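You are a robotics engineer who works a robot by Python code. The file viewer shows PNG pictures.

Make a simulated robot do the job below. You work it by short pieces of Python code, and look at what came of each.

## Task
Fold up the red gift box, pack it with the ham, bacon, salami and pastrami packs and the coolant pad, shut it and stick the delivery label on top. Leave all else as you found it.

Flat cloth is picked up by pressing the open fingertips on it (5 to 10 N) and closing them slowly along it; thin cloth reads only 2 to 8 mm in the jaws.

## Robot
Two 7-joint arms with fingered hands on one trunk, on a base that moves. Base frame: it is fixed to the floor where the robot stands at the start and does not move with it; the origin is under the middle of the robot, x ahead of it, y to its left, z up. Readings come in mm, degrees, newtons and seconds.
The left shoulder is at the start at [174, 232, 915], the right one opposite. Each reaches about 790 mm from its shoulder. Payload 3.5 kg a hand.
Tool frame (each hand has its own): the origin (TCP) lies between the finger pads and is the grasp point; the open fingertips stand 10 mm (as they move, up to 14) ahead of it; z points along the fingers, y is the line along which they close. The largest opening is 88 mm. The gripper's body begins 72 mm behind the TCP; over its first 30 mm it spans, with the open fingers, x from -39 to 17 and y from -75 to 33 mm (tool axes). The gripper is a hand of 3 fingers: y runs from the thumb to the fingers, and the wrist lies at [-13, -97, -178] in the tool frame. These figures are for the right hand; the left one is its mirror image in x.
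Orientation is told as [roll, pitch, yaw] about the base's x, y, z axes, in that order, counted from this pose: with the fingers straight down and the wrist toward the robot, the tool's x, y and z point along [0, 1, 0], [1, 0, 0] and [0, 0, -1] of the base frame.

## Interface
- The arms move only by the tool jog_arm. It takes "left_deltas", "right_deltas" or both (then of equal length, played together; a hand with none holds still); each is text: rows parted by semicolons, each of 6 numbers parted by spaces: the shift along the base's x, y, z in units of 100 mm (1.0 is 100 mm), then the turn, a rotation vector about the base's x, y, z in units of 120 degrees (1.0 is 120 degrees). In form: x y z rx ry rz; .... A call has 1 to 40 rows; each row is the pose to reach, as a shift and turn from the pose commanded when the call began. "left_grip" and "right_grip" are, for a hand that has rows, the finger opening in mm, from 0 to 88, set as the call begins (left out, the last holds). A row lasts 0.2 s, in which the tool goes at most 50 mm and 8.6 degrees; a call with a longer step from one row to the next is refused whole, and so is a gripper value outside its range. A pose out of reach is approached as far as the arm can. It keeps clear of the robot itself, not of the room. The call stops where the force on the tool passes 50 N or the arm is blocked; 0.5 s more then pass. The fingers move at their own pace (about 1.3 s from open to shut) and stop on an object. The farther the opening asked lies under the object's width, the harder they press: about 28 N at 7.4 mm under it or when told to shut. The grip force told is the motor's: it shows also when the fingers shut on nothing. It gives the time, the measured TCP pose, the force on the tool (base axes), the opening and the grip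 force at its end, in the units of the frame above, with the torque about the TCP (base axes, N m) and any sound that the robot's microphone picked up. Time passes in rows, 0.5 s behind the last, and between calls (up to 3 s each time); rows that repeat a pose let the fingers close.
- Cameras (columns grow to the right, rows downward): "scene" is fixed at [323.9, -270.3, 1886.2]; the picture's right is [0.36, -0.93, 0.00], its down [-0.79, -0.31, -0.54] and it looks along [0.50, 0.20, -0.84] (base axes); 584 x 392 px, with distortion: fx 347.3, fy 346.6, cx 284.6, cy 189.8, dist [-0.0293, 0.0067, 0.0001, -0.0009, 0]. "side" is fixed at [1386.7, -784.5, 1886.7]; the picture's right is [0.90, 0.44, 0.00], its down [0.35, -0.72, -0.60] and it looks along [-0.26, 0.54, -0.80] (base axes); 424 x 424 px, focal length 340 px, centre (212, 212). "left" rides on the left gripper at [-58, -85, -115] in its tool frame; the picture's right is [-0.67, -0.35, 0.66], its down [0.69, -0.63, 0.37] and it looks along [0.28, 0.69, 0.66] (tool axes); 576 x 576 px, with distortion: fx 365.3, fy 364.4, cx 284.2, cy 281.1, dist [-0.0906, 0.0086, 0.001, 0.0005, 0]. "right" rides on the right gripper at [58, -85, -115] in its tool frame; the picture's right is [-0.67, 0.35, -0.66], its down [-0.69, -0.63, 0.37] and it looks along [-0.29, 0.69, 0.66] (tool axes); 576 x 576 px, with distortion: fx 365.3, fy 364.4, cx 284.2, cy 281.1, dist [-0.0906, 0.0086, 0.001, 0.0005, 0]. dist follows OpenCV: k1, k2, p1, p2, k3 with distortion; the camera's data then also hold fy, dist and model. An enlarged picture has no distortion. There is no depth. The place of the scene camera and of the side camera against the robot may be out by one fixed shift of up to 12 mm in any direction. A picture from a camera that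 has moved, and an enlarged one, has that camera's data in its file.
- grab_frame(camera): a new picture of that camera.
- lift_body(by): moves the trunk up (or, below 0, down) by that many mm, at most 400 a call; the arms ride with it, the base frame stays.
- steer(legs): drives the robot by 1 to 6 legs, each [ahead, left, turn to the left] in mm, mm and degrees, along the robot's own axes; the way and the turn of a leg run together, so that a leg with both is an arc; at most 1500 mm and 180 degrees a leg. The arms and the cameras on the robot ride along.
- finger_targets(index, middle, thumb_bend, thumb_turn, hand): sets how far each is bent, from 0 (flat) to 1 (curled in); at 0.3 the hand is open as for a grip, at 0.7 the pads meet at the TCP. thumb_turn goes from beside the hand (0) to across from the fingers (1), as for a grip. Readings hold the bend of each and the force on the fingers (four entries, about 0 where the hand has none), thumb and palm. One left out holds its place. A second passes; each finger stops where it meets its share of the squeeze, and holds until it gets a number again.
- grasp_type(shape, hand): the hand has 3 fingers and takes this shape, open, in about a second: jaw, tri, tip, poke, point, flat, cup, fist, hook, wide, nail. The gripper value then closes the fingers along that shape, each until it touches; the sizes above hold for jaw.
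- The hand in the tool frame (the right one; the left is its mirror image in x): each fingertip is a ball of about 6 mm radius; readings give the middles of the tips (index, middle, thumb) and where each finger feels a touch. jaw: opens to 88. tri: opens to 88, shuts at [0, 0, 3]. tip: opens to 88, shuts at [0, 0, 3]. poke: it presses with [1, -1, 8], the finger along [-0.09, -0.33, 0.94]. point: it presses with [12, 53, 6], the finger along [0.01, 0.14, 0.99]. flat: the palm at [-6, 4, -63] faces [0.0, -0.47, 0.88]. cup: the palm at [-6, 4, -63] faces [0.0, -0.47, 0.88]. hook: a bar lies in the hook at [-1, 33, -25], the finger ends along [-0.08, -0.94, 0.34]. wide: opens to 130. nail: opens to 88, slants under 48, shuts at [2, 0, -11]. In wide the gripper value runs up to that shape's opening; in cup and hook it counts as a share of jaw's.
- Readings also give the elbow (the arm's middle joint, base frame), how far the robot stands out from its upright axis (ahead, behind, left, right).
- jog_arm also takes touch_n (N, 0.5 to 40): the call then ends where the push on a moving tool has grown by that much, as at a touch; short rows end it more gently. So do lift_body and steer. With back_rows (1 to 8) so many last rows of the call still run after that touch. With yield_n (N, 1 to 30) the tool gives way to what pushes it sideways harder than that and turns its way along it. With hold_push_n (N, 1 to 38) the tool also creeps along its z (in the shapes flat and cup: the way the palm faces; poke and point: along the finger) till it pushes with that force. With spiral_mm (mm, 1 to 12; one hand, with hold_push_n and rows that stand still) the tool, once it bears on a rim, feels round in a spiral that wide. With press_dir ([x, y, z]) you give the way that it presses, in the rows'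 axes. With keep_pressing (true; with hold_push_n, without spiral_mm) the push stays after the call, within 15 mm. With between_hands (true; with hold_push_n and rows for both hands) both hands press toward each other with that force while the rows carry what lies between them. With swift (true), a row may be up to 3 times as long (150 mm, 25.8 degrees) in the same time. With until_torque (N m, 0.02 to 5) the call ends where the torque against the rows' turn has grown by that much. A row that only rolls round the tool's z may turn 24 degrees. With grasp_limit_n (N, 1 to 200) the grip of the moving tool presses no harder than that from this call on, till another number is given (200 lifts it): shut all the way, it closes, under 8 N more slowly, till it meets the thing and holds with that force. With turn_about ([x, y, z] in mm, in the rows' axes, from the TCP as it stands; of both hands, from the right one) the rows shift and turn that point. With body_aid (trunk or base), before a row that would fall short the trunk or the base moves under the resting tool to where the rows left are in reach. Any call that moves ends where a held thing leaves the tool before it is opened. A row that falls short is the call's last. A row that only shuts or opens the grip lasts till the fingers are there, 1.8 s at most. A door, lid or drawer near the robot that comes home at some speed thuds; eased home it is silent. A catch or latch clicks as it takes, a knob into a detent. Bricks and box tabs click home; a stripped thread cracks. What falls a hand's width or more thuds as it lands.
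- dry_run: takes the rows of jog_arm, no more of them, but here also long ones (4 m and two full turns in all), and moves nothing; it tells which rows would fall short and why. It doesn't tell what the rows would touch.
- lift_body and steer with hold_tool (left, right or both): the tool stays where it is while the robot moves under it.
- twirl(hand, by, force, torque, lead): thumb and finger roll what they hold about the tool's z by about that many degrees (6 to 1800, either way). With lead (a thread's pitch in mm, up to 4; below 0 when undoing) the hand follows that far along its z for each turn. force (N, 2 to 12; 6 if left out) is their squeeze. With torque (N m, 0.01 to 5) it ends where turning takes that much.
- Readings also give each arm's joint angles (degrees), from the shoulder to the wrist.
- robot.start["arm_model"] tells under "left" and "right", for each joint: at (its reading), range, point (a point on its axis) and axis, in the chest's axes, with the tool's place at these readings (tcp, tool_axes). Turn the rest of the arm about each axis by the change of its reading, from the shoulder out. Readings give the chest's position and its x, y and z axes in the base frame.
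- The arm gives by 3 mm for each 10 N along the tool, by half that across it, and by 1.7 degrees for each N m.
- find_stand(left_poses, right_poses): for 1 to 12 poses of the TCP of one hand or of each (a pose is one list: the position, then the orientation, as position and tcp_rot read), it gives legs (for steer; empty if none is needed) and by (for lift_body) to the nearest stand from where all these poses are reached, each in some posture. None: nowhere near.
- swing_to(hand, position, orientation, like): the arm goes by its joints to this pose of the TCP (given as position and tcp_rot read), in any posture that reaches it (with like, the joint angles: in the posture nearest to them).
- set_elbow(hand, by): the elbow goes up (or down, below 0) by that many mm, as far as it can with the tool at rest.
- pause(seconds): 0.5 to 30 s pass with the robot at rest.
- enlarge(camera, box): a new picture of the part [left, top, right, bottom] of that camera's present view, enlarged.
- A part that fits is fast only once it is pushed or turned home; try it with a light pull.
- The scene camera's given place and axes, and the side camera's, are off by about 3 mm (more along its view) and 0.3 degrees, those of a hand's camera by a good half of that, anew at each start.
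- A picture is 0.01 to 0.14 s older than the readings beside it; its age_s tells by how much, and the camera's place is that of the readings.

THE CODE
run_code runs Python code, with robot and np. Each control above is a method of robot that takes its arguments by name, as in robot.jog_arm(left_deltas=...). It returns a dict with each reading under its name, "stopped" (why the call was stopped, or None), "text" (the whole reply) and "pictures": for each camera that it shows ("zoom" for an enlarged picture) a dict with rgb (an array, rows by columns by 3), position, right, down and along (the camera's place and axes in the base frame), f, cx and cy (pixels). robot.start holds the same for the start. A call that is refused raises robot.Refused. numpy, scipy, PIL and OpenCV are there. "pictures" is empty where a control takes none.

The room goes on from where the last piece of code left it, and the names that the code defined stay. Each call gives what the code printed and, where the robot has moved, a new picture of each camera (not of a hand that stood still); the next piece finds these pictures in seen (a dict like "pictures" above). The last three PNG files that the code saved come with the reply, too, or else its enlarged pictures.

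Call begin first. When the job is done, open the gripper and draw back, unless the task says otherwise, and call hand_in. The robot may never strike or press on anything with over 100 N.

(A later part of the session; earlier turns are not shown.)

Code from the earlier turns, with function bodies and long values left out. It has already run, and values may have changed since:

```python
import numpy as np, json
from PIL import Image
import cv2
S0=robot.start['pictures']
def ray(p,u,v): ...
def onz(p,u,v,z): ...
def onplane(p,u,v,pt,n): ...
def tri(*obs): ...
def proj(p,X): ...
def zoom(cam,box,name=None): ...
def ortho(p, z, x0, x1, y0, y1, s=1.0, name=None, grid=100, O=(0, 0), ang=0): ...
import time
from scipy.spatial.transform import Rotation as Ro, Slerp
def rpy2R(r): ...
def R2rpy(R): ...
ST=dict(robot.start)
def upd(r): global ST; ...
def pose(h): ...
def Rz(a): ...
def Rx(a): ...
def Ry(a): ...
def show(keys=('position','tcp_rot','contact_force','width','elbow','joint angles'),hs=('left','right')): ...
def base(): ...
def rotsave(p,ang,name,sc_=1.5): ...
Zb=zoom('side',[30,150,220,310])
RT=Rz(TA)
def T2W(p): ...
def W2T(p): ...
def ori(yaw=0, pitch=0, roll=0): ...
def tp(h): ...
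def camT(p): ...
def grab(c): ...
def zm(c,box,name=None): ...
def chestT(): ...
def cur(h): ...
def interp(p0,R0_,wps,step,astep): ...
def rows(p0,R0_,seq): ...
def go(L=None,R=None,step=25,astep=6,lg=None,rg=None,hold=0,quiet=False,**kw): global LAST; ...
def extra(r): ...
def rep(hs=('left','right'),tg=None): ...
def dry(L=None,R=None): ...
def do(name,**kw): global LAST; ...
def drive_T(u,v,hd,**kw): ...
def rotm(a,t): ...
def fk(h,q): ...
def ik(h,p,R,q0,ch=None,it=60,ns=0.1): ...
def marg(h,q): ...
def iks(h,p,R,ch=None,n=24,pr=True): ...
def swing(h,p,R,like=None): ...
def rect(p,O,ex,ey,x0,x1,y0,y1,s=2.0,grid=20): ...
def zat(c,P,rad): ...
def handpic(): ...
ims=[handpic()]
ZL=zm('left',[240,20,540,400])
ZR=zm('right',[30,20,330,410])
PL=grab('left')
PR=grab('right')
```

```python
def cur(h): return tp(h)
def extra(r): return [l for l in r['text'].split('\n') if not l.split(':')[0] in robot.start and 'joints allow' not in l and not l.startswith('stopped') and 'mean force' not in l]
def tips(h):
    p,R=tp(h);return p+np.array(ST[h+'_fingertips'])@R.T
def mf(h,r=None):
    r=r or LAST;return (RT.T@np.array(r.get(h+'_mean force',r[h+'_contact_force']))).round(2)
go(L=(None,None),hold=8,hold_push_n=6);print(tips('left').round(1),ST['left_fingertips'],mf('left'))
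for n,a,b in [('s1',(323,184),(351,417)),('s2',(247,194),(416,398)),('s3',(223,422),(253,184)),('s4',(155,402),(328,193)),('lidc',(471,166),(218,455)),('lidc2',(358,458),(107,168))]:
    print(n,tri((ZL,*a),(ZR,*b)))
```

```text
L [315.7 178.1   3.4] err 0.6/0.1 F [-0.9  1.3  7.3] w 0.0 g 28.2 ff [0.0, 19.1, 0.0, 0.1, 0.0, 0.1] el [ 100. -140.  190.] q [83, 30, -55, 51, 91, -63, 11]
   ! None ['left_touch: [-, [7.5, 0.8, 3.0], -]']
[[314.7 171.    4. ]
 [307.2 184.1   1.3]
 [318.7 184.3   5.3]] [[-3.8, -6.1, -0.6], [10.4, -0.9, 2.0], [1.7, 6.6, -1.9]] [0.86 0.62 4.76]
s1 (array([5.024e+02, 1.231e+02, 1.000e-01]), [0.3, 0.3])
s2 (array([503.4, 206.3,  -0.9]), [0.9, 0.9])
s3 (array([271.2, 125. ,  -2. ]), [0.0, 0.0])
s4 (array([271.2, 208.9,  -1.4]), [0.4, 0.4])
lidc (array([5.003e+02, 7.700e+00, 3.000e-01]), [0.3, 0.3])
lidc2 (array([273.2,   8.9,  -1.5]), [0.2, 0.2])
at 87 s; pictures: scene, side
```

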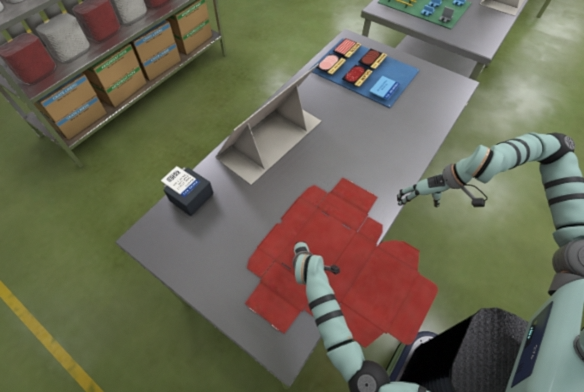

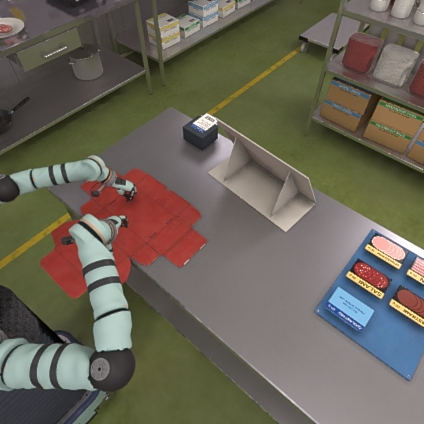

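```python
def mv(h,w,**kw): return go(**{h[0].upper():w},**kw)
def fix(h,p,R=None,tol=0.8):
    for i in range(2):
        if np.linalg.norm(tp(h)[0]-p)>tol: mv(h,(p,R),quiet=True,hold=1)
go(L=([315,178,30],None),quiet=True);do('grasp_type',shape='poke',hand='left')
def probe(h,xy,z0,z1,R):
    mv(h,([*xy,z0+12],R),quiet=True);mv(h,([*xy,z0],R),quiet=True,hold=1)
    z=z0
    while z>z1:
        z-=1.0
        p=tp(h)[0];r=upd(robot.jog_arm(**{h+'_deltas':'0 0 -0.01 0 0 0;0 0 -0.01 0 0 0;0 0 -0.01 0 0 0'}))
        f=mf(h,r);print(tp(h)[0].round(1),tips(h)[0].round(1),f,ST[h+'_finger forces'],r.get(h+'_touch'))
        if f[2]>6:break
    mv(h,([*xy,z0+15],R),quiet=True)
probe('left',[315,178],11,-5,ori(-40));print()
probe('left',[160,45],8,-8,ori(-40))
```

```text
[317.4 177.8  10.3] [318.6 175.9   8.7] [-0.06  0.15  0.12] [0.0, 0.0, 0.0, 0.1, 0.0, 0.1] None
[316.5 178.1   9.4] [317.8 176.2   7.8] [0.32 0.11 0.07] [0.0, 0.1, 0.1, 0.0, 0.0, 0.1] None
[318.2 176.3   7.4] [319.4 174.3   5.8] [ 0.19  0.18 -0.48] [0.1, 0.0, 0.0, 0.0, 0.1, 0.0] None
[316.8 175.8   8. ] [318.1 173.9   6.4] [ 0.1  -0.21 -0.23] [0.0, 0.0, 0.1, 0.0, 0.0, 0.0] None
[316.3 176.8   6.3] [317.5 174.9   4.7] [-0.17  0.1   0.15] [0.0, 0.1, 0.0, 0.0, 0.1, 0.0] None
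[315.1 175.9   4.5] [316.3 173.9   2.9] [-0.41 -0.26  0.38] [0.0, 0.0, 0.0, 0.0, 0.0, 0.0] None
[315.1 175.9   4.5] [316.3 173.9   2.9] [-0.02  0.52  0.01] [0.1, 0.0, 0.0, 0.1, 0.0, 0.1] None
[316.9 177.2   3.5] [318.1 175.2   1.9] [-0.98  0.19  1.83] [2.6, 0.0, 0.0, 0.0, 0.1, 0.0] [[-3.4, 1.4, 9.4], None, None]
[316.9 177.6   3.3] [318.1 175.6   1.7] [0.49 0.2  3.73] [4.2, 0.1, 0.1, 0.0, 0.0, 0.1] [[-4.6, 1.6, 9.3], None, None]
[316.4 176.4   3. ] [315.2 170.    3.2] [0.55 0.63 2.04] [1.0, 0.1, 0.0, 0.0, 0.0, 0.1] [[-5.7, -2.6, 7.4], None, None]
[316.6 176.    3.2] [315.4 169.6   1.3] [-0.84 -1.44  4.24] [5.3, 0.0, 0.0, 0.0, 0.1, 0.1] [[-5.1, -2.1, 6.8], None, None]
[316.9 174.7   2.7] [317.3 171.6   1.1] [-2.31 -1.69  9.05] [10.2, 0.1, 0.0, 0.0, 0.0, 0.1] [[-4.0, 1.1, 8.1], None, None]

[161.7  45.2   8. ] [163.1  45.    4.9] [ 0.02 -0.12 -0.03] [0.1, 0.0, 0.0, 0.0, 0.0, 0.0] None
[161.9  46.5   6.4] [163.3  46.3   3.3] [ 0.16 -0.29 -0.23] [0.0, 0.0, 0.0, 0.0, 0.0, 0.0] None
[162.8  46.2   5.2] [164.2  46.    2.1] [ 0.11 -0.15 -0.32] [0.1, 0.0, 0.0, 0.0, 0.0, 0.0] None
[162.6  47.7   3.4] [164.   47.5   0.3] [-0.14  0.04  0.09] [0.0, 0.0, 0.0, 0.0, 0.0, 0.0] None
[162.   47.2   4.6] [163.3  46.9   1.5] [0.04 0.14 0.24] [0.0, 0.0, 0.0, 0.0, 0.0, 0.0] None
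[163.   46.9   2.3] [164.3  46.7  -0.8] [ 0.4   0.17 -0.44] [0.1, 0.0, 0.0, 0.1, 0.1, 0.1] None
[161.8  46.1   1.8] [163.2  45.9  -1.3] [0.01 0.2  0.02] [0.1, 0.0, 0.0, 0.0, 0.0, 0.0] None
[161.8  46.1   1.3] [163.2  45.9  -1.8] [0.22 0.22 0.64] [0.5, 0.0, 0.0, 0.0, 0.1, 0.0] [[-4.2, 3.5, 8.9], None, None]
[162.1  46.3   0.6] [162.3  43.9  -1.5] [-0.19  0.69  2.3 ] [1.9, 0.0, 0.1, 0.0, 0.1, 0.0] [[-4.3, 2.0, 8.4], None, None]
[162.5  46.3   0.4] [162.7  43.2  -2.3] [-0.76  0.4   3.93] [4.4, 0.0, 0.1, 0.1, 0.0, 0.1] [[-3.4, 0.4, 8.1], None, None]
[162.4  45.8   0.6] [162.7  44.3  -1.3] [-1.93 -1.19  8.4 ] [8.3, 0.0, 0.1, 0.1, 0.0, 0.0] [[-3.9, 2.2, 7.9], None, None]
at 115 s; pictures: scene, left, side
```

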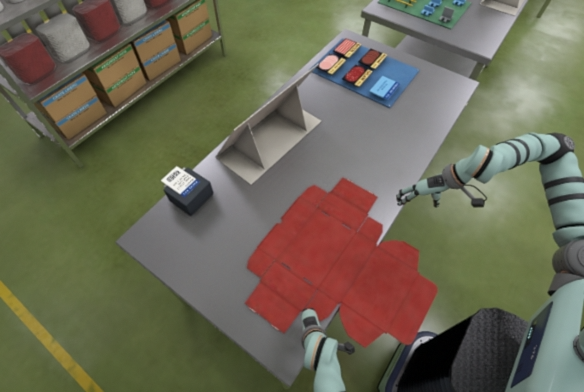

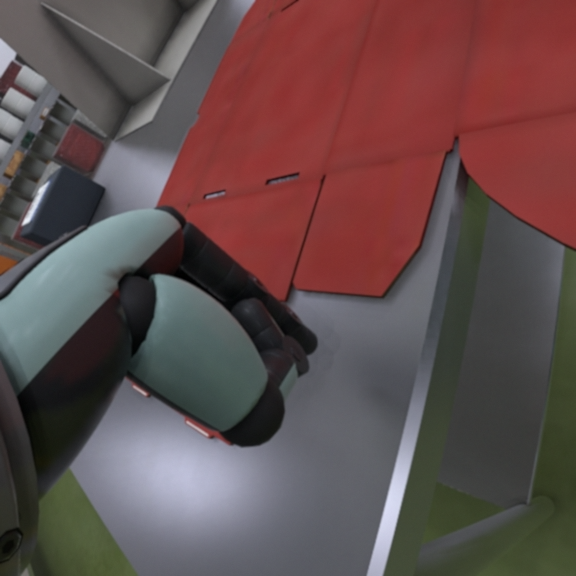

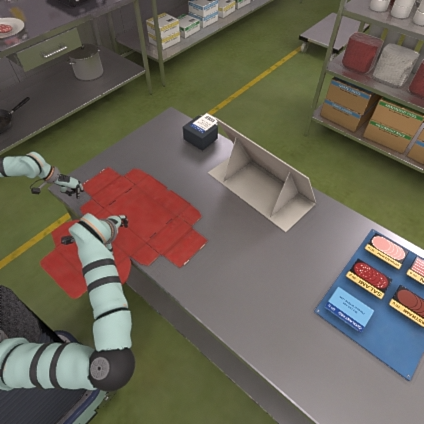

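```python
TO=np.array([380,-260,820.3])
for Z in(ZL,ZR,PL,PR): Z['position']=Z['position']+[0,0,7.7]
EST={}
def cur(h):
    p,R=tp(h)
    if h in EST:
        cp,cR=EST[h]
        if np.linalg.norm(cp-p)<7 and Ro.from_matrix(cR@R.T).magnitude()<np.radians(2.5): return cp.copy(),cR.copy()
    return p,R
def go(L=None,R=None,step=25,astep=6,lg=None,rg=None,hold=0,quiet=False,**kw):
    global LAST
    seqs={}
    for h,w in(('left',L),('right',R)):
        if w is not None:
            if isinstance(w,tuple): w=[w]
            seqs[h]=interp(*cur(h),w,step,astep)
    n=max(len(s) for s in seqs.values())+hold
    for h in seqs: seqs[h]+= [seqs[h][-1]]*(n-len(seqs[h]))
    for i in range(0,n,40):
        a=dict(kw)
        for h in seqs: a[h+'_deltas']=rows(*cur(h),seqs[h][i:i+40])
        if i==0:
            if lg is not None:a['left_grip']=lg
            if rg is not None:a['right_grip']=rg
        r=upd(robot.jog_arm(**a));LAST=r
        for h in seqs:
            if r['stopped'] or 'hold_push_n' in kw or 'yield_n' in kw: EST.pop(h,None)
            else:
                cp,cR=seqs[h][i:i+40][-1];p,Rm=tp(h)
                if np.linalg.norm(ST[h+'_contact_force'])<2.5:
                    k=0.35 if np.linalg.norm(p-cp)<2.5 else 0.75
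                    cp=cp+k*(p-cp);cR=Ro.from_rotvec(0.35*Ro.from_matrix(Rm@cR.T).as_rotvec()).as_matrix()@cR
                EST[h]=(cp,cR)
        if r['stopped']: break
    if not quiet or r['stopped']: rep(list(seqs),{h:seqs[h][-1] for h in seqs})
    return r
CMD=EST
def top(p,x0,x1,y0,y1,z=3,s=2,grid=20): return rect(p,[0,0,z],[1,0,0],[0,-1,0],x0,x1,-y1,-y0,s,grid)
Image.fromarray(top(ZR,90,400,-80,340,z=6.5,s=2.5)).save('a.png');Image.fromarray(top(ZL,380,690,-80,340,z=6.5,s=2.5)).save('b.png')
```

```text
at 115 s; pictures: a.png, b.png
```

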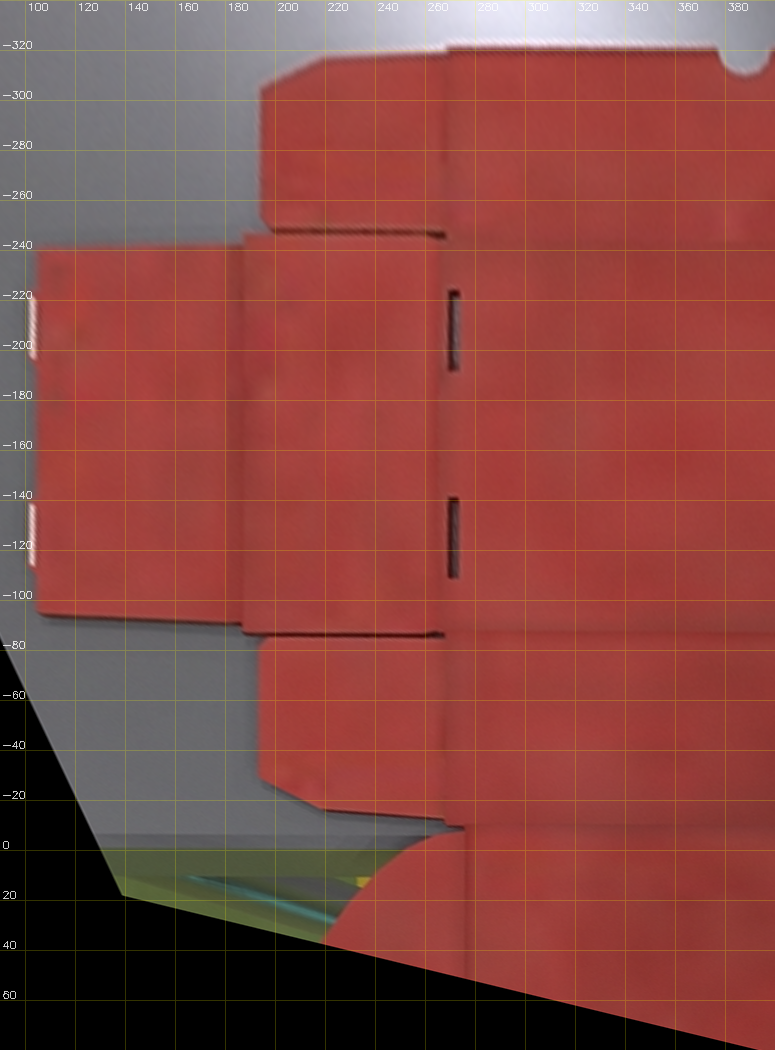

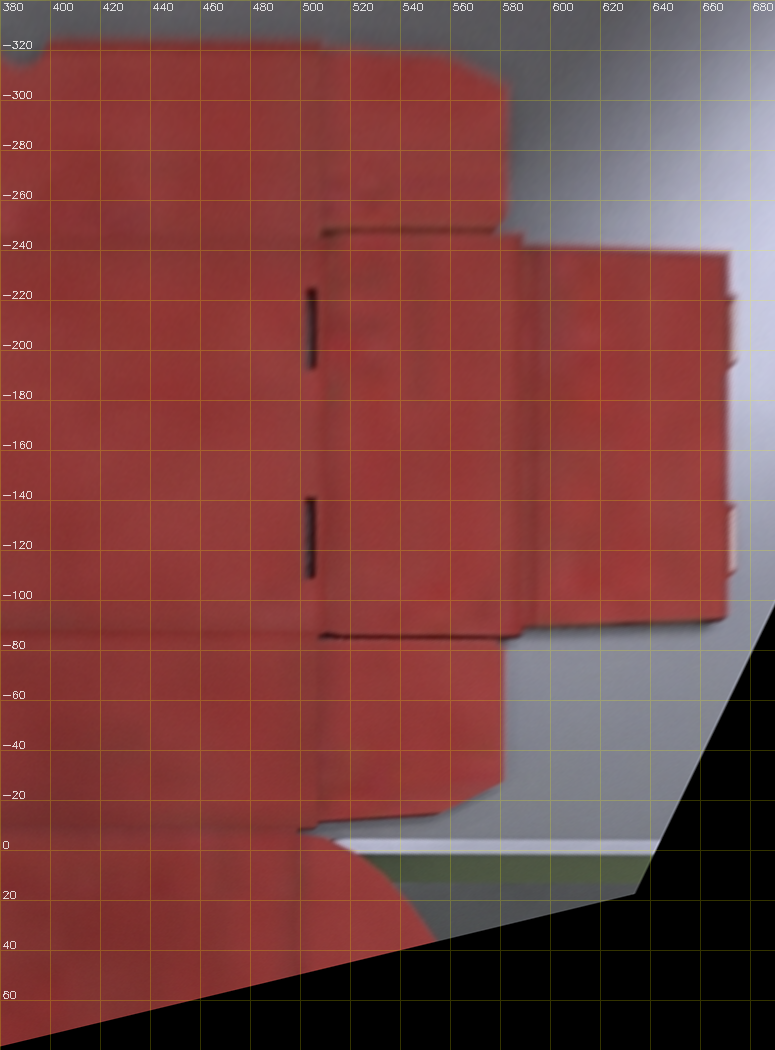

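```python
DF=np.array([0,0.75,0.66]);DF/=np.linalg.norm(DF)
def oriF(yaw=0,down=0,roll=0):
    # flat fingers point ahead (+v) at yaw 0, 'down' degrees below level; roll about the fingers (0 = palm down)
    return Rz(yaw)@Rx(-down)@Ry(roll)@ori(0,np.degrees(np.arcsin(DF[2])),0)
print((oriF()@DF).round(2))
TIPF={'right':np.array([-1.5,81.5,-14.5]),'left':np.array([1.5,81.5,-14.5])}
def at(P,R,tip): return (np.array(P,float)-R@tip,R)
do('grasp_type',shape='flat',hand='right')
Rr=oriF(75,0,0)
iks('right',*at([470,-185,-20],Rr,TIPF['right']))
iks('left',[300,180,12],ori(-75))
dry(R=[at([600,-150,100],Rr,TIPF['right']),at([560,-200,-25],Rr,TIPF['right']),at([470,-185,-25],Rr,TIPF['right'])],L=([290,190,30],ori(-75)));
```

```text
[0. 1. 0.]
   right [-6, 22, 0, 116, 120, -82, -55] marg 27 elbow [ 735. -523.  -20.] wrist [ 707. -237.  -15.]
   right [1, 54, -25, 117, -66, 43, 75] marg 27 elbow [ 857. -468.   63.] wrist [ 707. -237.  -15.]
   right [26, 74, -61, 118, -3, 28, 29] marg 26 elbow [ 896. -378.  148.] wrist [ 707. -237.  -15.]
   right [41, 77, -81, 118, -143, -32, -158] marg 14 elbow [ 894. -340.  176.] wrist [ 707. -237.  -15.]
Traceback (most recent call last):
  File "code21", line 13, in <module>
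    dry(R=[at([600,-150,100],Rr,TIPF['right']),at([560,-200,-25],Rr,TIPF['right']),at([470,-185,-25],Rr,TIPF['right'])],L=([290,190,30],ori(-75)));
    ~~~^^^^^^^^^^^^^^^^^^^^^^^^^^^^^^^^^^^^^^^^^^^^^^^^^^^^^^^^^^^^^^^^^^^^^^^^^^^^^^^^^^^^^^^^^^^^^^^^^^^^^^^^^^^^^^^^^^^^^^^^^^^^^^^^^^^^^^^^^^^
  File "code12", line 82, in dry
    r=robot.dry_run(**a);print(r['text'][:700]);return r
Refused: give rows for one hand, or as many for the one as for the other
at 116 s; pictures: scene, right, side
```

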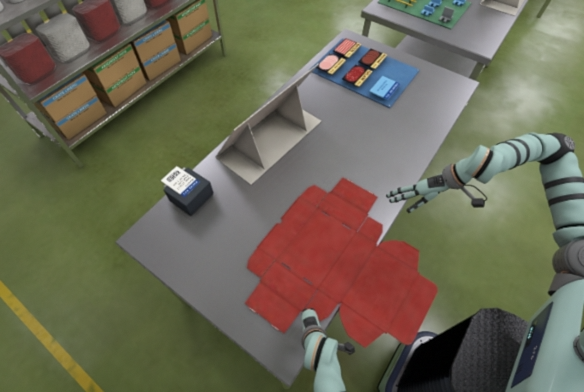

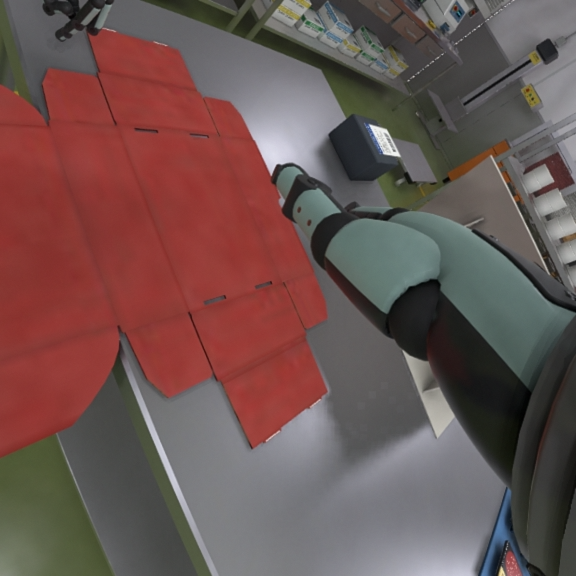

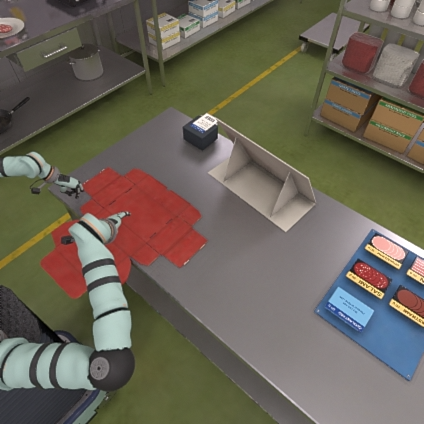

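```python
def dry(h,w,step=60,astep=25):
    if isinstance(w,tuple): w=[w]
    s=interp(*cur(h),w,step,astep)
    if len(s)>40: s=interp(*cur(h),w,1e4,170)
    r=robot.dry_run(**{h+'_deltas':rows(*cur(h),s)});t=[l for l in r['text'].split('\n') if 'fingertips' not in l];print('dry',h,len(s),' | '.join(t)[:400]);return 'short' not in t[0] or 'no row' in t[0]
def press(h,xy,R,z=12,N=6,zs=15):
    mv(h,([*xy,z+zs],R),quiet=True,step=30)
    mv(h,([*xy,z+3],R),quiet=True,hold=1)
    mv(h,(None,None),hold=9,hold_push_n=N,keep_pressing=True,press_dir=[0,0,-1])
w=[at([620,-150,100],Rr,TIPF['right']),at([560,-200,-25],Rr,TIPF['right'])]
dry('right',w+[at([470,-185,-25],Rr,TIPF['right'])]);dry('left',([300,130,30],ori(-50)))
go(L=([200,80,45],None),quiet=True)
press('left',[300,130],ori(-50))
go(R=w,step=30)
```

```text
dry right 10 every row is in reach
dry left 3 every row is in reach
L [300.6 129.6  10.6] err 6.8/0.1 F [0.3 0.8 7.1] w 0.0 g 0.1 ff [6.3, 0.0, 0.0, 0.0, 0.0, 0.1] el [  50. -157.  184.] q [77, 39, -53, 69, 95, -67, 8]
   ! None ['left_still pressing with: 6', 'left_touch: [[-3.4, 1.4, 7.7], -, -]']
R [ 607.8 -215.3  -92.2] err 3.0/0.2 F [-0.6 -1.1  0.5] w 0.0 g 0.1 ff [0.0, 0.0, 0.0, 0.0, 0.0, 0.1] el [ 766. -539.   -1.] q [-9, 28, 11, 109, 136, -94, -59]
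   ! None ['left_still pressing with: 6', 'left_touch: [[-2.7, 8.2, 10.5], -, -]']
at 126 s; pictures: scene, right, left, side
```

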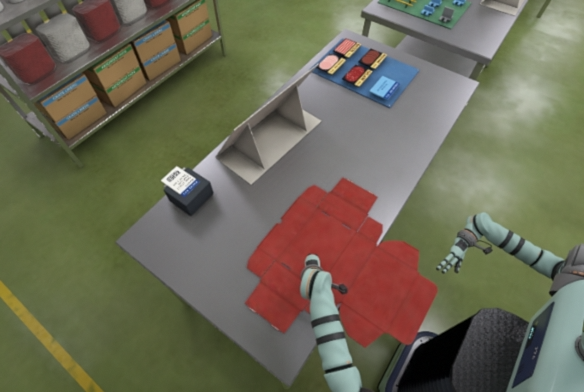

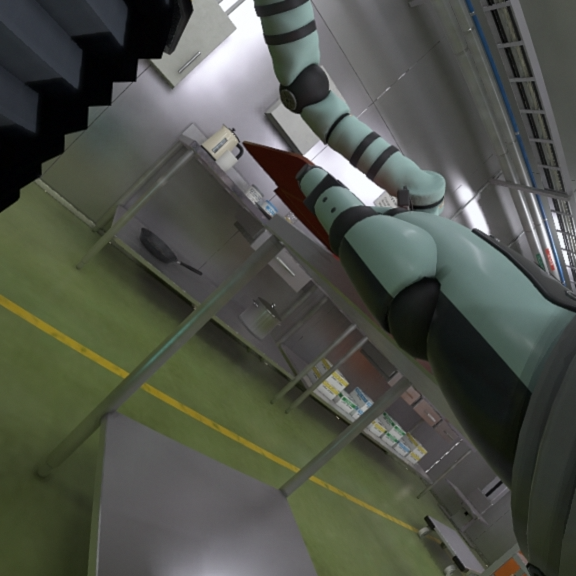

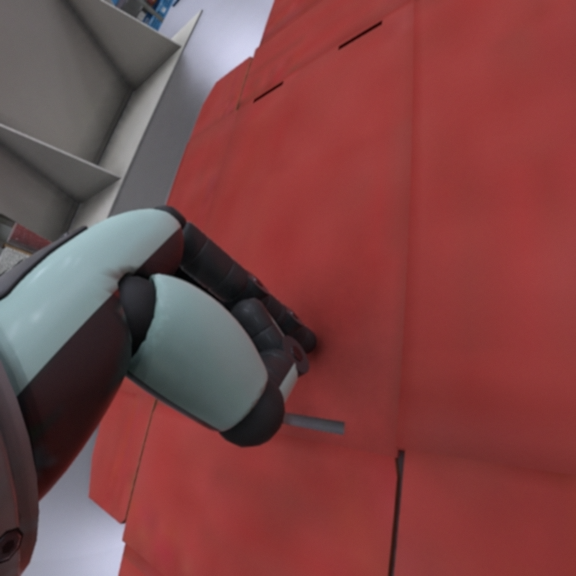

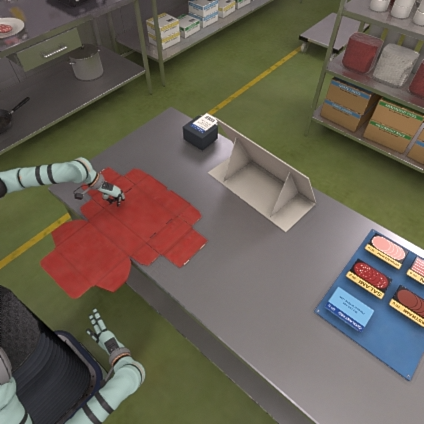

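```python
def rotabout(P,O,axis,deg): 
    Q=Ro.from_rotvec(np.array(axis,float)*deg,degrees=True).as_matrix();return np.array(O,float)+Q@(np.array(P,float)-O),Q
def extra(r): return [l for l in r['text'].split('\n') if not l.split(':')[0] in robot.start and 'joints allow' not in l and not l.startswith('stopped') and 'mean force' not in l and 'still pressing' not in l and '_touch' not in l]
go(R=at([472,-185,-25],Rr,TIPF['right']),step=20)
def lidpose(th):
    P,Q=rotabout([472,-185,-7],[0,87,1.5],[-1,0,0],th);return at(P,Q@Rr,TIPF['right'])
for th in [-1,1,3,6,10,15,20,25,30,35]:
    go(R=lidpose(th),step=8,hold=2,quiet=True);print(th,tips('right')[:2].round().tolist(),ST['right_finger forces'],mf('right'),LAST.get('right_touch'),ST['left_finger forces'][0])
```

```text
R [ 520.3 -197.7  -90.2] err 2.4/0.3 F [ 0.2 -1.  -0.1] w 0.0 g 0.0 ff [0.0, 0.0, 0.0, 0.1, 0.0, 0.0] el [ 718. -522.  -22.] q [-6, 18, 2, 115, 120, -87, -54]
-1 [[473.0, -194.0, -13.0], [469.0, -174.0, -6.0]] [0.0, 0.2, 0.0, 0.0, 0.0, 0.0] [0.19 0.23 0.01] None 5.3
1 [[473.0, -197.0, -2.0], [469.0, -177.0, 4.0]] [0.0, 0.4, 0.1, 0.0, 0.0, 0.0] [-0.45 -0.07 -0.39] [None, [-9.0, 78.3, -36.9], None] 5.2
3 [[471.0, -197.0, 8.0], [469.0, -177.0, 14.0]] [0.0, 0.3, 0.1, 0.0, 0.0, 0.1] [ 0.14  0.05 -0.41] [None, [-8.9, 84.0, -31.3], None] 5.2
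6 [[474.0, -197.0, 24.0], [470.0, -178.0, 28.0]] [0.0, 0.5, 0.0, 0.0, 0.0, 0.0] [-0.17 -0.36 -0.16] [None, [-9.7, 82.4, -33.1], None] 5.1
10 [[475.0, -194.0, 44.0], [470.0, -174.0, 47.0]] [0.1, 0.7, 0.0, 0.1, 0.1, 0.0] [ 0.26 -0.32 -0.44] [None, [-9.4, 83.6, -30.9], None] 5.3
15 [[471.0, -189.0, 68.0], [467.0, -169.0, 69.0]] [0.0, 0.8, 0.0, 0.1, 0.1, 0.1] [ 0.43  0.17 -0.94] [None, [-9.4, 83.1, -31.6], None] 5.3
20 [[475.0, -182.0, 90.0], [472.0, -161.0, 90.0]] [0.0, 0.9, 0.0, 0.0, 0.1, 0.0] [-0.02 -0.2  -1.13] [None, [-12.9, 91.6, -22.3], None] 5.4
25 [[474.0, -172.0, 115.0], [470.0, -152.0, 110.0]] [0.1, 1.0, 0.0, 0.1, 0.1, 0.1] [ 0.81 -0.55 -1.  ] [None, [-9.8, 81.6, -33.4], None] 5.4
30 [[474.0, -161.0, 136.0], [470.0, -141.0, 130.0]] [0.0, 1.1, 0.1, 0.0, 0.0, 0.0] [ 0.39 -0.25 -1.14] [None, [-10.8, 81.8, -33.4], None] 5.5
35 [[473.0, -149.0, 158.0], [468.0, -129.0, 149.0]] [0.0, 1.3, 0.1, 0.1, 0.1, 0.0] [-0.04 -0.63 -0.73] [None, [-11.8, 90.2, -20.1], None] 6.0
at 141 s; pictures: scene, right, side
```

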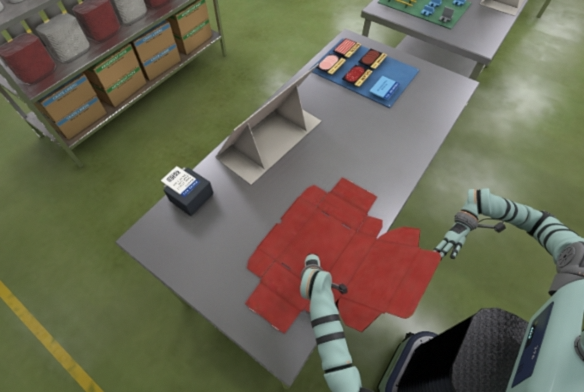

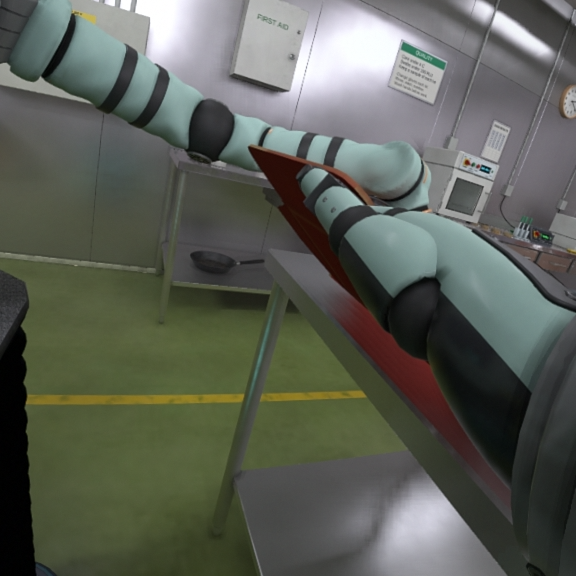

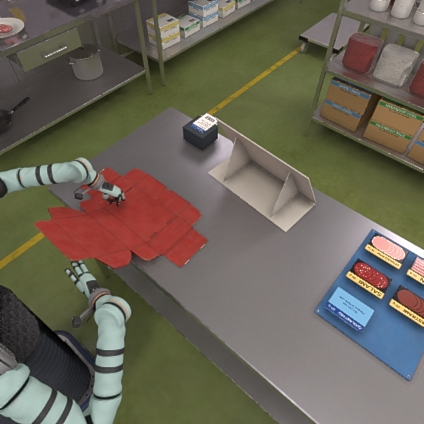

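```python
from scipy.optimize import least_squares
def mir(poly,s): return [(s*x,y) for x,y in poly]
PAN={}  # name: (parent, hinge point, hinge axis, polygon) in flat coordinates; +angle folds up
PAN['base']=(None,None,None,[(-122.5,-79),(122.5,-79),(122.5,79),(-122.5,79)])
PAN['front']=('base',(0,-79),(-1,0),[(-120,-79),(-120,-156),(-10,-156),(-7,-148),(0,-145),(7,-148),(10,-156),(120,-156),(120,-79)])
PAN['back']=('base',(0,79),(1,0),[(-120,79),(120,79),(120,157),(-120,157)])
PAN['lid']=('back',(0,157),(1,0),[(-111.5,157),(111.5,157),(111.5,311),(-111.5,311)])
PAN['tuck']=('lid',(0,311),(1,0),[(-108,311),(108,311),(108,363),(102,377),(88,383),(-88,383),(-102,377),(-108,363)])
for s,n in((1,'R'),(-1,'L')):
    PAN['fe'+n]=('front',(s*120,-79),(0,-s),mir([(120,-82),(189,-82),(194,-88),(194,-139),(169,-151),(120,-153)],s))
    PAN['be'+n]=('back',(s*120,79),(0,-s),mir([(120,82),(189,82),(194,88),(194,138),(169,150),(120,154)],s))
    PAN['out'+n]=('base',(s*122.5,0),(0,-s),mir([(122.5,-80),(200.5,-80),(200.5,80),(122.5,80)],s))
    PAN['str'+n]=('out'+n,(s*200.5,0),(0,-s),mir([(200.5,-76),(207,-76),(207,76),(200.5,76)],s))
    PAN['in'+n]=('str'+n,(s*207,0),(0,-s),mir([(207,-76),(283,-73),(283,-55),(286.5,-54),(286.5,-30),(283,-29),(283,29),(286.5,30),(286.5,54),(283,55),(283,73),(207,76)],s))
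    PAN['w'+n]=('lid',(s*111.5,157),(0,-s),mir([(111.5,159),(135,165),(158,187),(181,226),(181,281),(111.5,305)],s))
BX=dict(u=387.5,v=166,yaw=180,z=1.5)
def frames(B):
    F={'base':(Rz(B['yaw'])@Rx(B.get('rx',0))@Ry(B.get('ry',0)),np.array([B['u'],B['v'],B['z']],float))}
    for n,(par,hp,ha,_) in PAN.items():
        if par:
            Q=rotm(np.array([*ha,0.]),np.radians(B.get(n,0)));h=np.array([*hp,0.]);Rp,t=F[par];F[n]=(Rp@Q,t+Rp@(h-Q@h))
    return F
def bp(n,x,y,z=0,B=None):
    R,t=frames(B or BX)[n];return t+R@np.array([x,y,z],float)
def polys(B,z=0):
    F=frames(B);return {n:np.array([F[n][1]+F[n][0]@np.array([x,y,z]) for x,y in PAN[n][3]]) for n in PAN}
def overlay(p,B=None,s=1.6,col=(0,255,255)):
    im=cv2.resize(np.ascontiguousarray(p['rgb']),None,fx=s,fy=s,interpolation=cv2.INTER_CUBIC)
    for n,P in polys(B or BX).items():
        for a,b in zip(P,np.roll(P,-1,0)):
            Q=a+np.linspace(0,1,8)[:,None]*(b-a);d=Q-p['position'];ok=(d@p['along'])/np.linalg.norm(d,axis=1)>0.6
            if ok.sum()>1: cv2.polylines(im,[(((proj(p,Q[ok])+0.5)*s-0.5)*16).astype(np.int32)],False,col,1,cv2.LINE_AA,4)
    return im
def save(ims,name='a.png'):
    if not isinstance(ims,list): ims=[ims]
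    H=max(i.shape[0] for i in ims);Image.fromarray(np.hstack([np.pad(i,((0,H-i.shape[0]),(0,0),(0,0))) for i in ims])).save(name)
go(R=[lidpose(t) for t in(30,25,20,15,10)],step=12,hold=2,quiet=True);print(ST['right_finger forces'])
for th in [6,3,1,-1,-4]:
    go(R=lidpose(th),step=8,hold=2,quiet=True);print(th,ST['right_finger forces'])
Zs=zm('side',[30,150,220,310]);Zc=zm('scene',[230,165,450,360])
save([overlay(Zs),overlay(Zc)])
```

```text
[0.0, 0.3, 0.0, 0.0, 0.0, 0.0]
6 [0.1, 0.2, 0.0, 0.1, 0.1, 0.0]
3 [0.1, 0.0, 0.1, 0.0, 0.1, 0.0]
1 [0.1, 0.0, 0.0, 0.0, 0.1, 0.0]
-1 [0.0, 0.0, 0.0, 0.0, 0.1, 0.0]
-4 [0.0, 0.0, 0.0, 0.0, 0.0, 0.1]
at 150 s; pictures: scene, right, side, a.png
```

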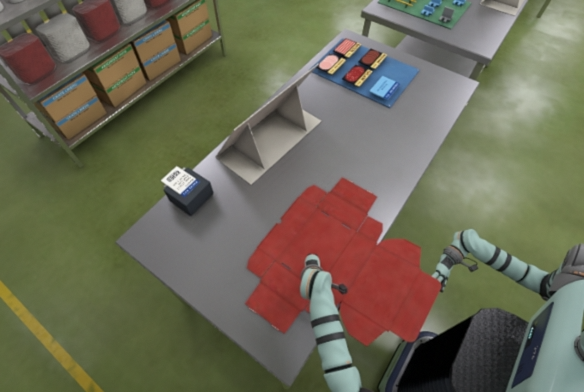

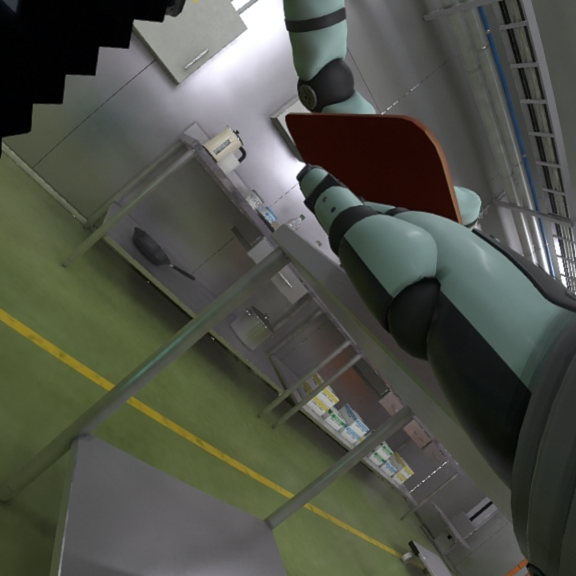

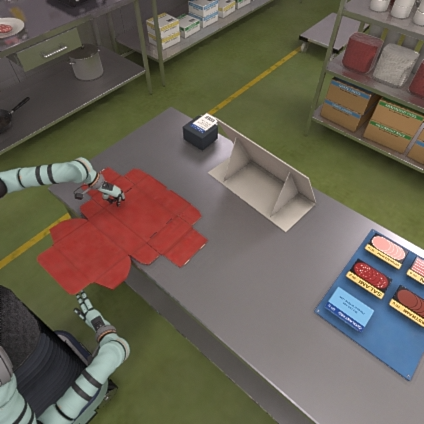

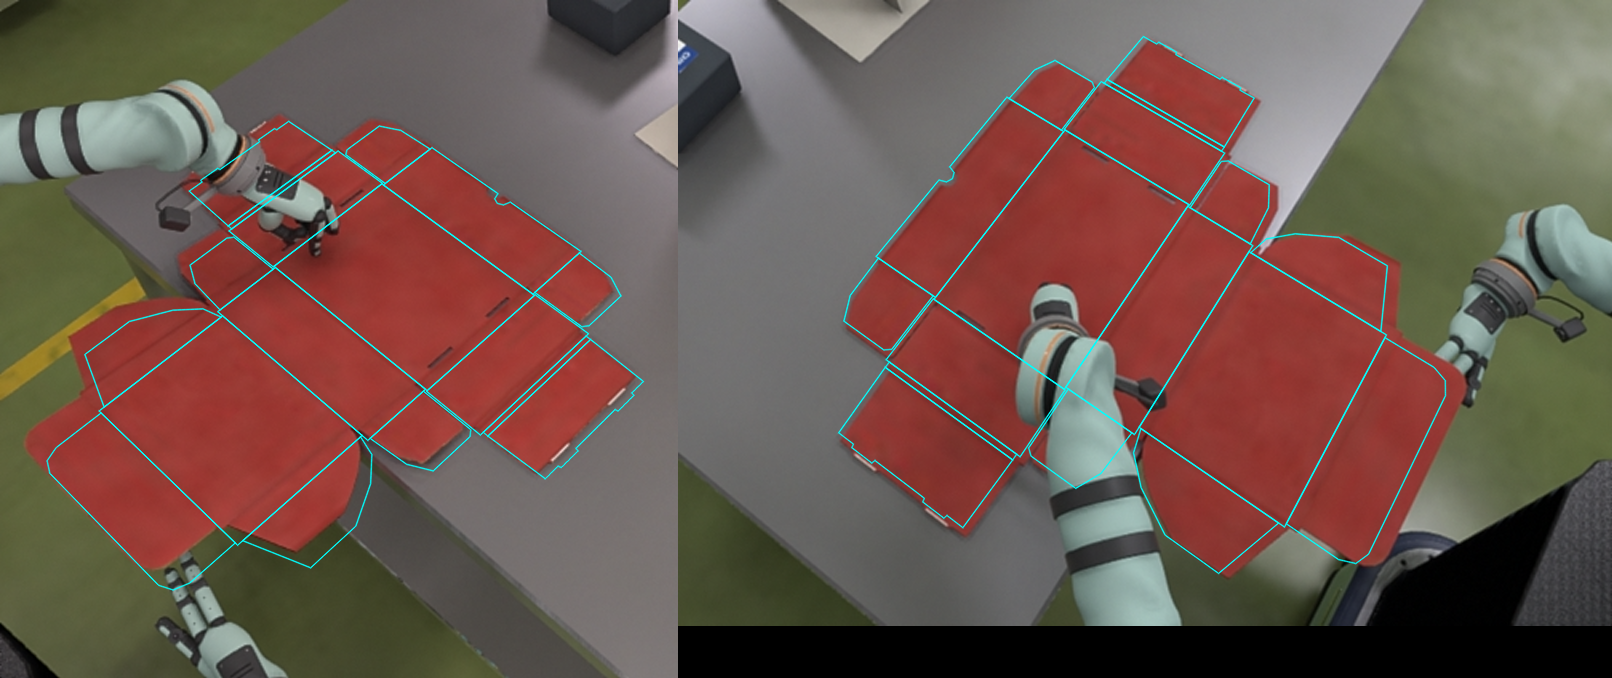

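```python
def redmask(rgb):
    a=cv2.GaussianBlur(np.ascontiguousarray(rgb),(0,0),0.8).astype(float);r,g,b=a[...,0],a[...,1],a[...,2]
    return ((r-g)/(r+g+12)>0.24)&((r-b)/(r+b+12)>0.22)&(g<b*1.6+12)
def edgepts(p,B,n=350,pad=40):
    m=redmask(p['rgb']).astype(np.uint8);H,W=m.shape
    m=cv2.morphologyEx(m,cv2.MORPH_CLOSE,np.ones((3,3),np.uint8))
    cs,_=cv2.findContours(m,cv2.RETR_LIST,cv2.CHAIN_APPROX_NONE)
    cs=[c[:,0] for c in cs if len(c)>40]
    if not cs: return np.zeros((0,2))
    P=np.vstack(cs);P=P[(P[:,0]>3)&(P[:,1]>3)&(P[:,0]<W-4)&(P[:,1]<H-4)]
    a=p['rgb'].astype(int);mint=((a[...,1]>a[...,0]+12)&(a[...,2]>a[...,0]+6))
    bad=cv2.dilate(mint.astype(np.uint8),np.ones((9,9),np.uint8));P=P[bad[P[:,1],P[:,0]]==0]
    P=P[::max(1,len(P)//n)].astype(float)
    f=p['f']
    if 'dist' in p and p['dist'] is not None:
        K=np.array([[f,0,p['cx']],[0,p.get('fy',f),p['cy']],[0,0,1.]]);N=cv2.undistortPoints(P[:,None],K,np.array(p['dist'],float))[:,0]
    else: N=(P-[p['cx'],p['cy']])/f
    return N
def clipz(Q,zmin=15):
    if Q[:,2].min()>zmin: return Q
    out=[]
    for a,b in zip(Q,np.roll(Q,-1,0)):
        if a[2]>zmin: out.append(a)
        if (a[2]>zmin)!=(b[2]>zmin): out.append(a+(b-a)*(zmin-a[2])/(b[2]-a[2]))
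    return np.array(out)
def sdf(N,p,PP):
    C=np.array([p['right'],p['down'],p['along']]);A=[];Bq=[];idx=[0]
    for P in PP:
        Q=clipz((P-p['position'])@C.T)
        if len(Q)<3: continue
        q=Q[:,:2]/Q[:,2:];A.append(q);Bq.append(np.roll(q,-1,0));idx.append(idx[-1]+len(q))
    A=np.vstack(A);Bq=np.vstack(Bq);E=Bq-A;dx=N[:,0:1]-A[:,0];dy=N[:,1:2]-A[:,1]
    t=np.clip((dx*E[:,0]+dy*E[:,1])/((E**2).sum(1)+1e-15),0,1);d=np.hypot(dx-t*E[:,0],dy-t*E[:,1])
    cr=((A[:,1]>N[:,1:2])!=(Bq[:,1]>N[:,1:2]))&(dx<E[:,0]*dy/(E[:,1]+1e-15))
    dm=np.minimum.reduceat(d,idx[:-1],1);ins=np.add.reduceat(cr.astype(int),idx[:-1],1)%2==1
    return np.where(ins,-dm,dm).min(1)
def allp(B): return list(polys(B,1.4).values())+list(polys(B,-1.4).values())
def adj(p,x):
    q=dict(p);Q=Ro.from_rotvec(np.array(x[3:6]),degrees=True).as_matrix();q['position']=p['position']+x[:3]
    for k in('right','down','along'): q[k]=Q@p[k]
    return q
CAL={}
def calib(p,B):
    N=edgepts(p,B,700);PP=allp(B);D=np.linalg.norm(p['position']-[B['u'],B['v'],0])
    f=lambda x:np.r_[sdf(N,adj(p,x),PP)*D+0.5*D/p['f'],x[:3]/8*3,x[3:]/0.3*3]
    x=np.zeros(6)
    for fs in(8,2): x=least_squares(f,x,loss='cauchy',f_scale=fs,x_scale=[5,5,5,.3,.3,.3],diff_step=None).x
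    print(x.round(2),np.median(np.abs(f(x))).round(2));return x
CAL['side']=calib(camT(Zb),BX);CAL['scene']=calib(camT(S0['scene']),BX)
save([overlay(adj(camT(Zb),CAL['side'])),overlay(adj(camT(S0['scene']),CAL['scene']),s=3)[450:1100,680:1400]])
```

```text
[ 8.98  9.54 -7.6  -0.1  -0.02  0.23] 0.57
[-2.04  5.5  -7.24  0.07 -0.38  0.14] 1.34
at 150 s; pictures: a.png
```

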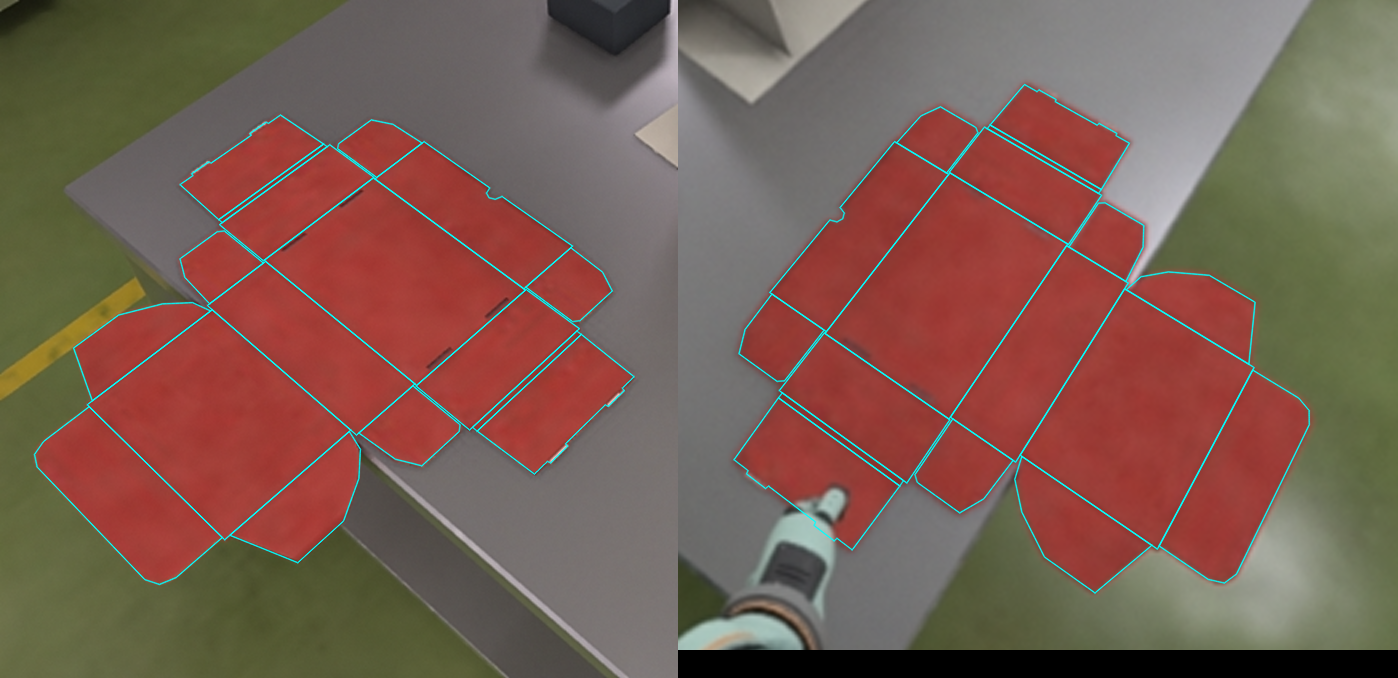

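```python
def grab(c):
    p=camT(robot.grab_frame(camera=c)['pictures'][c]);return adj(p,CAL[c]) if c in CAL else p
def zm(c,box,name=None):
    p=camT(zoom(c,box,name));return adj(p,CAL[c]) if c in CAL else p
FIXP={c:grab(c) for c in('scene','side')}
def zbox(c,B=None,pad=14):
    p=FIXP[c];uv=proj(p,np.vstack(list(polys(B or BX).values())));H,W=p['rgb'].shape[:2]
    lo=np.maximum(uv.min(0)-pad,0);hi=np.minimum(uv.max(0)+pad,[W,H]);return zm(c,[int(lo[0]),int(lo[1]),int(hi[0]),int(hi[1])])
def fit(B,free,ps,scales=(12,4,1.5),pr=True):
    B=dict(B);Ns=[edgepts(p,B) for p in ps];c=np.array([B['u'],B['v'],30])
    Ds=[np.linalg.norm(p['position']-c) for p in ps];x0=np.array([B.get(k,0) for k in free],float)
    def f(x):
        Bq=dict(B);Bq.update(zip(free,x));PP=allp(Bq)
        return np.concatenate([sdf(N,p,PP)*D+0.5*D/p['f'] for N,p,D in zip(Ns,ps,Ds) if len(N)]+[(x-x0)*0.03])
    def jac(x):
        f0=f(x);return np.stack([(f(x+0.2*e)-f0)/0.2 for e in np.eye(len(x))],1)
    x=x0.copy()
    for fs in scales: x=least_squares(f,x,jac,loss='cauchy',f_scale=fs,max_nfev=12).x
    B.update({k:round(float(v),1) for k,v in zip(free,x)})
    if pr: print('fit',{k:B[k] for k in free},'med %.2f'%np.median(np.abs(f(x))))
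    return B
def look(free=None,cams=(),s=1.4,name='a.png',**init):
    global BX,LP
    BX=dict(BX,**init);LP=[zbox('side'),zbox('scene')]+[grab(c) for c in cams]
    if free: BX=fit(BX,free.split(),LP)
    save([overlay(p,s=s if i<2 else 1.0) for i,p in enumerate(LP)],name)
t0=time.time();look('u v yaw back lid tuck');print(time.time()-t0)
```

```text
fit {'u': 387.7, 'v': 166.2, 'yaw': 180.2, 'back': 5.0, 'lid': 0.9, 'tuck': 2.6} med 0.87
4.143154621124268
at 150 s; pictures: a.png
```

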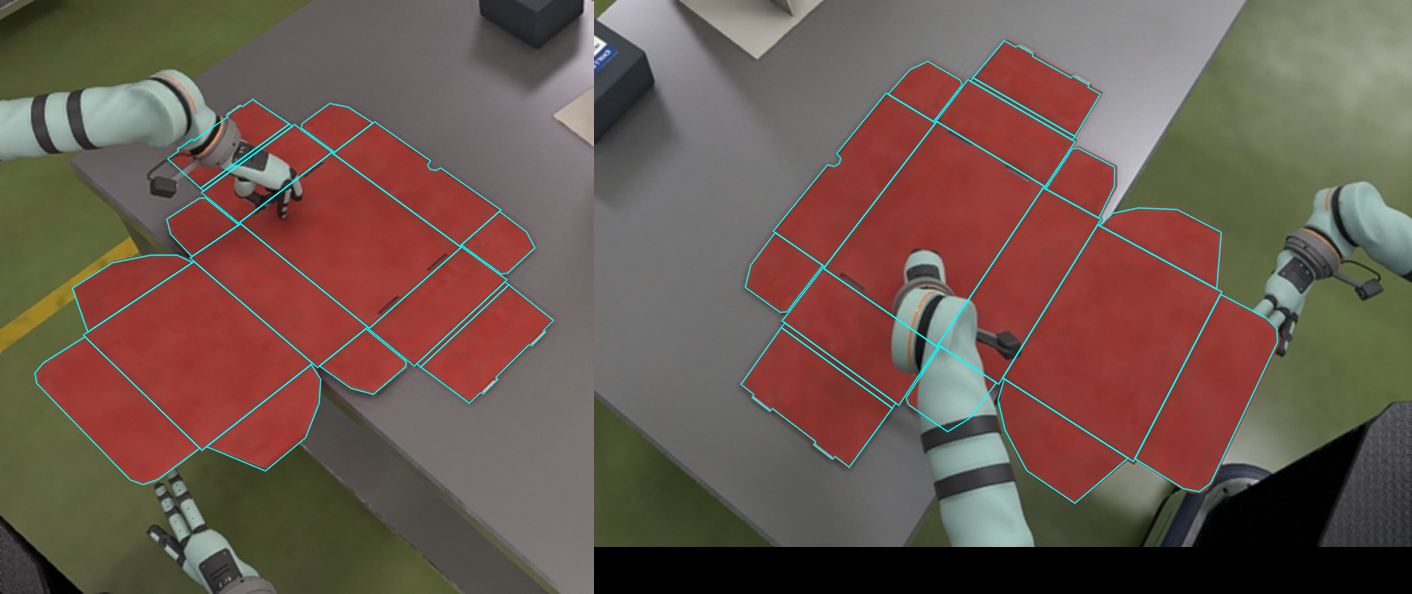

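```python
go(R=[at([560,-200,-25],Rr,TIPF['right']),at([630,-150,110],Rr,TIPF['right']),([560,0,120],ori(35))],step=30,quiet=True)
go(L=([290,110,70],ori(-35)),quiet=True)
do('grasp_type',shape='poke',hand='right')
drive_T(330,-510,90);rep()
iks('right',[490,230,12],ori(30),n=6);iks('left',[240,230,12],ori(-30),n=6)
look('u v yaw')
```

```text
base T [ 336. -506.] 90.4
L [238.6 132.   66.5]  F [0.4 0.3 0.2] w 0.0 g 0.1 ff [0.0, 0.0, 0.0, 0.0, 0.0, 0.0] el [ -35. -141.  216.] q [81, 47, -56, 85, 88, -73, 40]
R [509.5  29.  117.5]  F [0.2 0.9 0.5] w 0.0 g 0.0 ff [0.1, 0.0, 0.0, 0.1, 0.1, 0.1] el [ 792. -212.  201.] q [62, 63, -31, 115, 97, -92, 50]
   right [85, 36, -62, 44, 98, -58, 8] marg 42 elbow [ 642. -118.  213.] wrist [549. 152. 190.]
   right [74, 18, -2, 43, 55, -81, 2] marg 40 elbow [ 587. -129.  150.] wrist [549. 152. 190.]
   left [88, 27, -61, 39, 93, -58, 12] marg 36 elbow [  75. -114.  213.] wrist [181. 152. 190.]
   left [79, 13, -7, 38, 53, -76, 5] marg 35 elbow [ 116. -126.  164.] wrist [181. 152. 190.]
fit {'u': 387.0, 'v': 169.0, 'yaw': 179.8} med 4.86
at 159 s; pictures: scene, right, left, side, a.png
```

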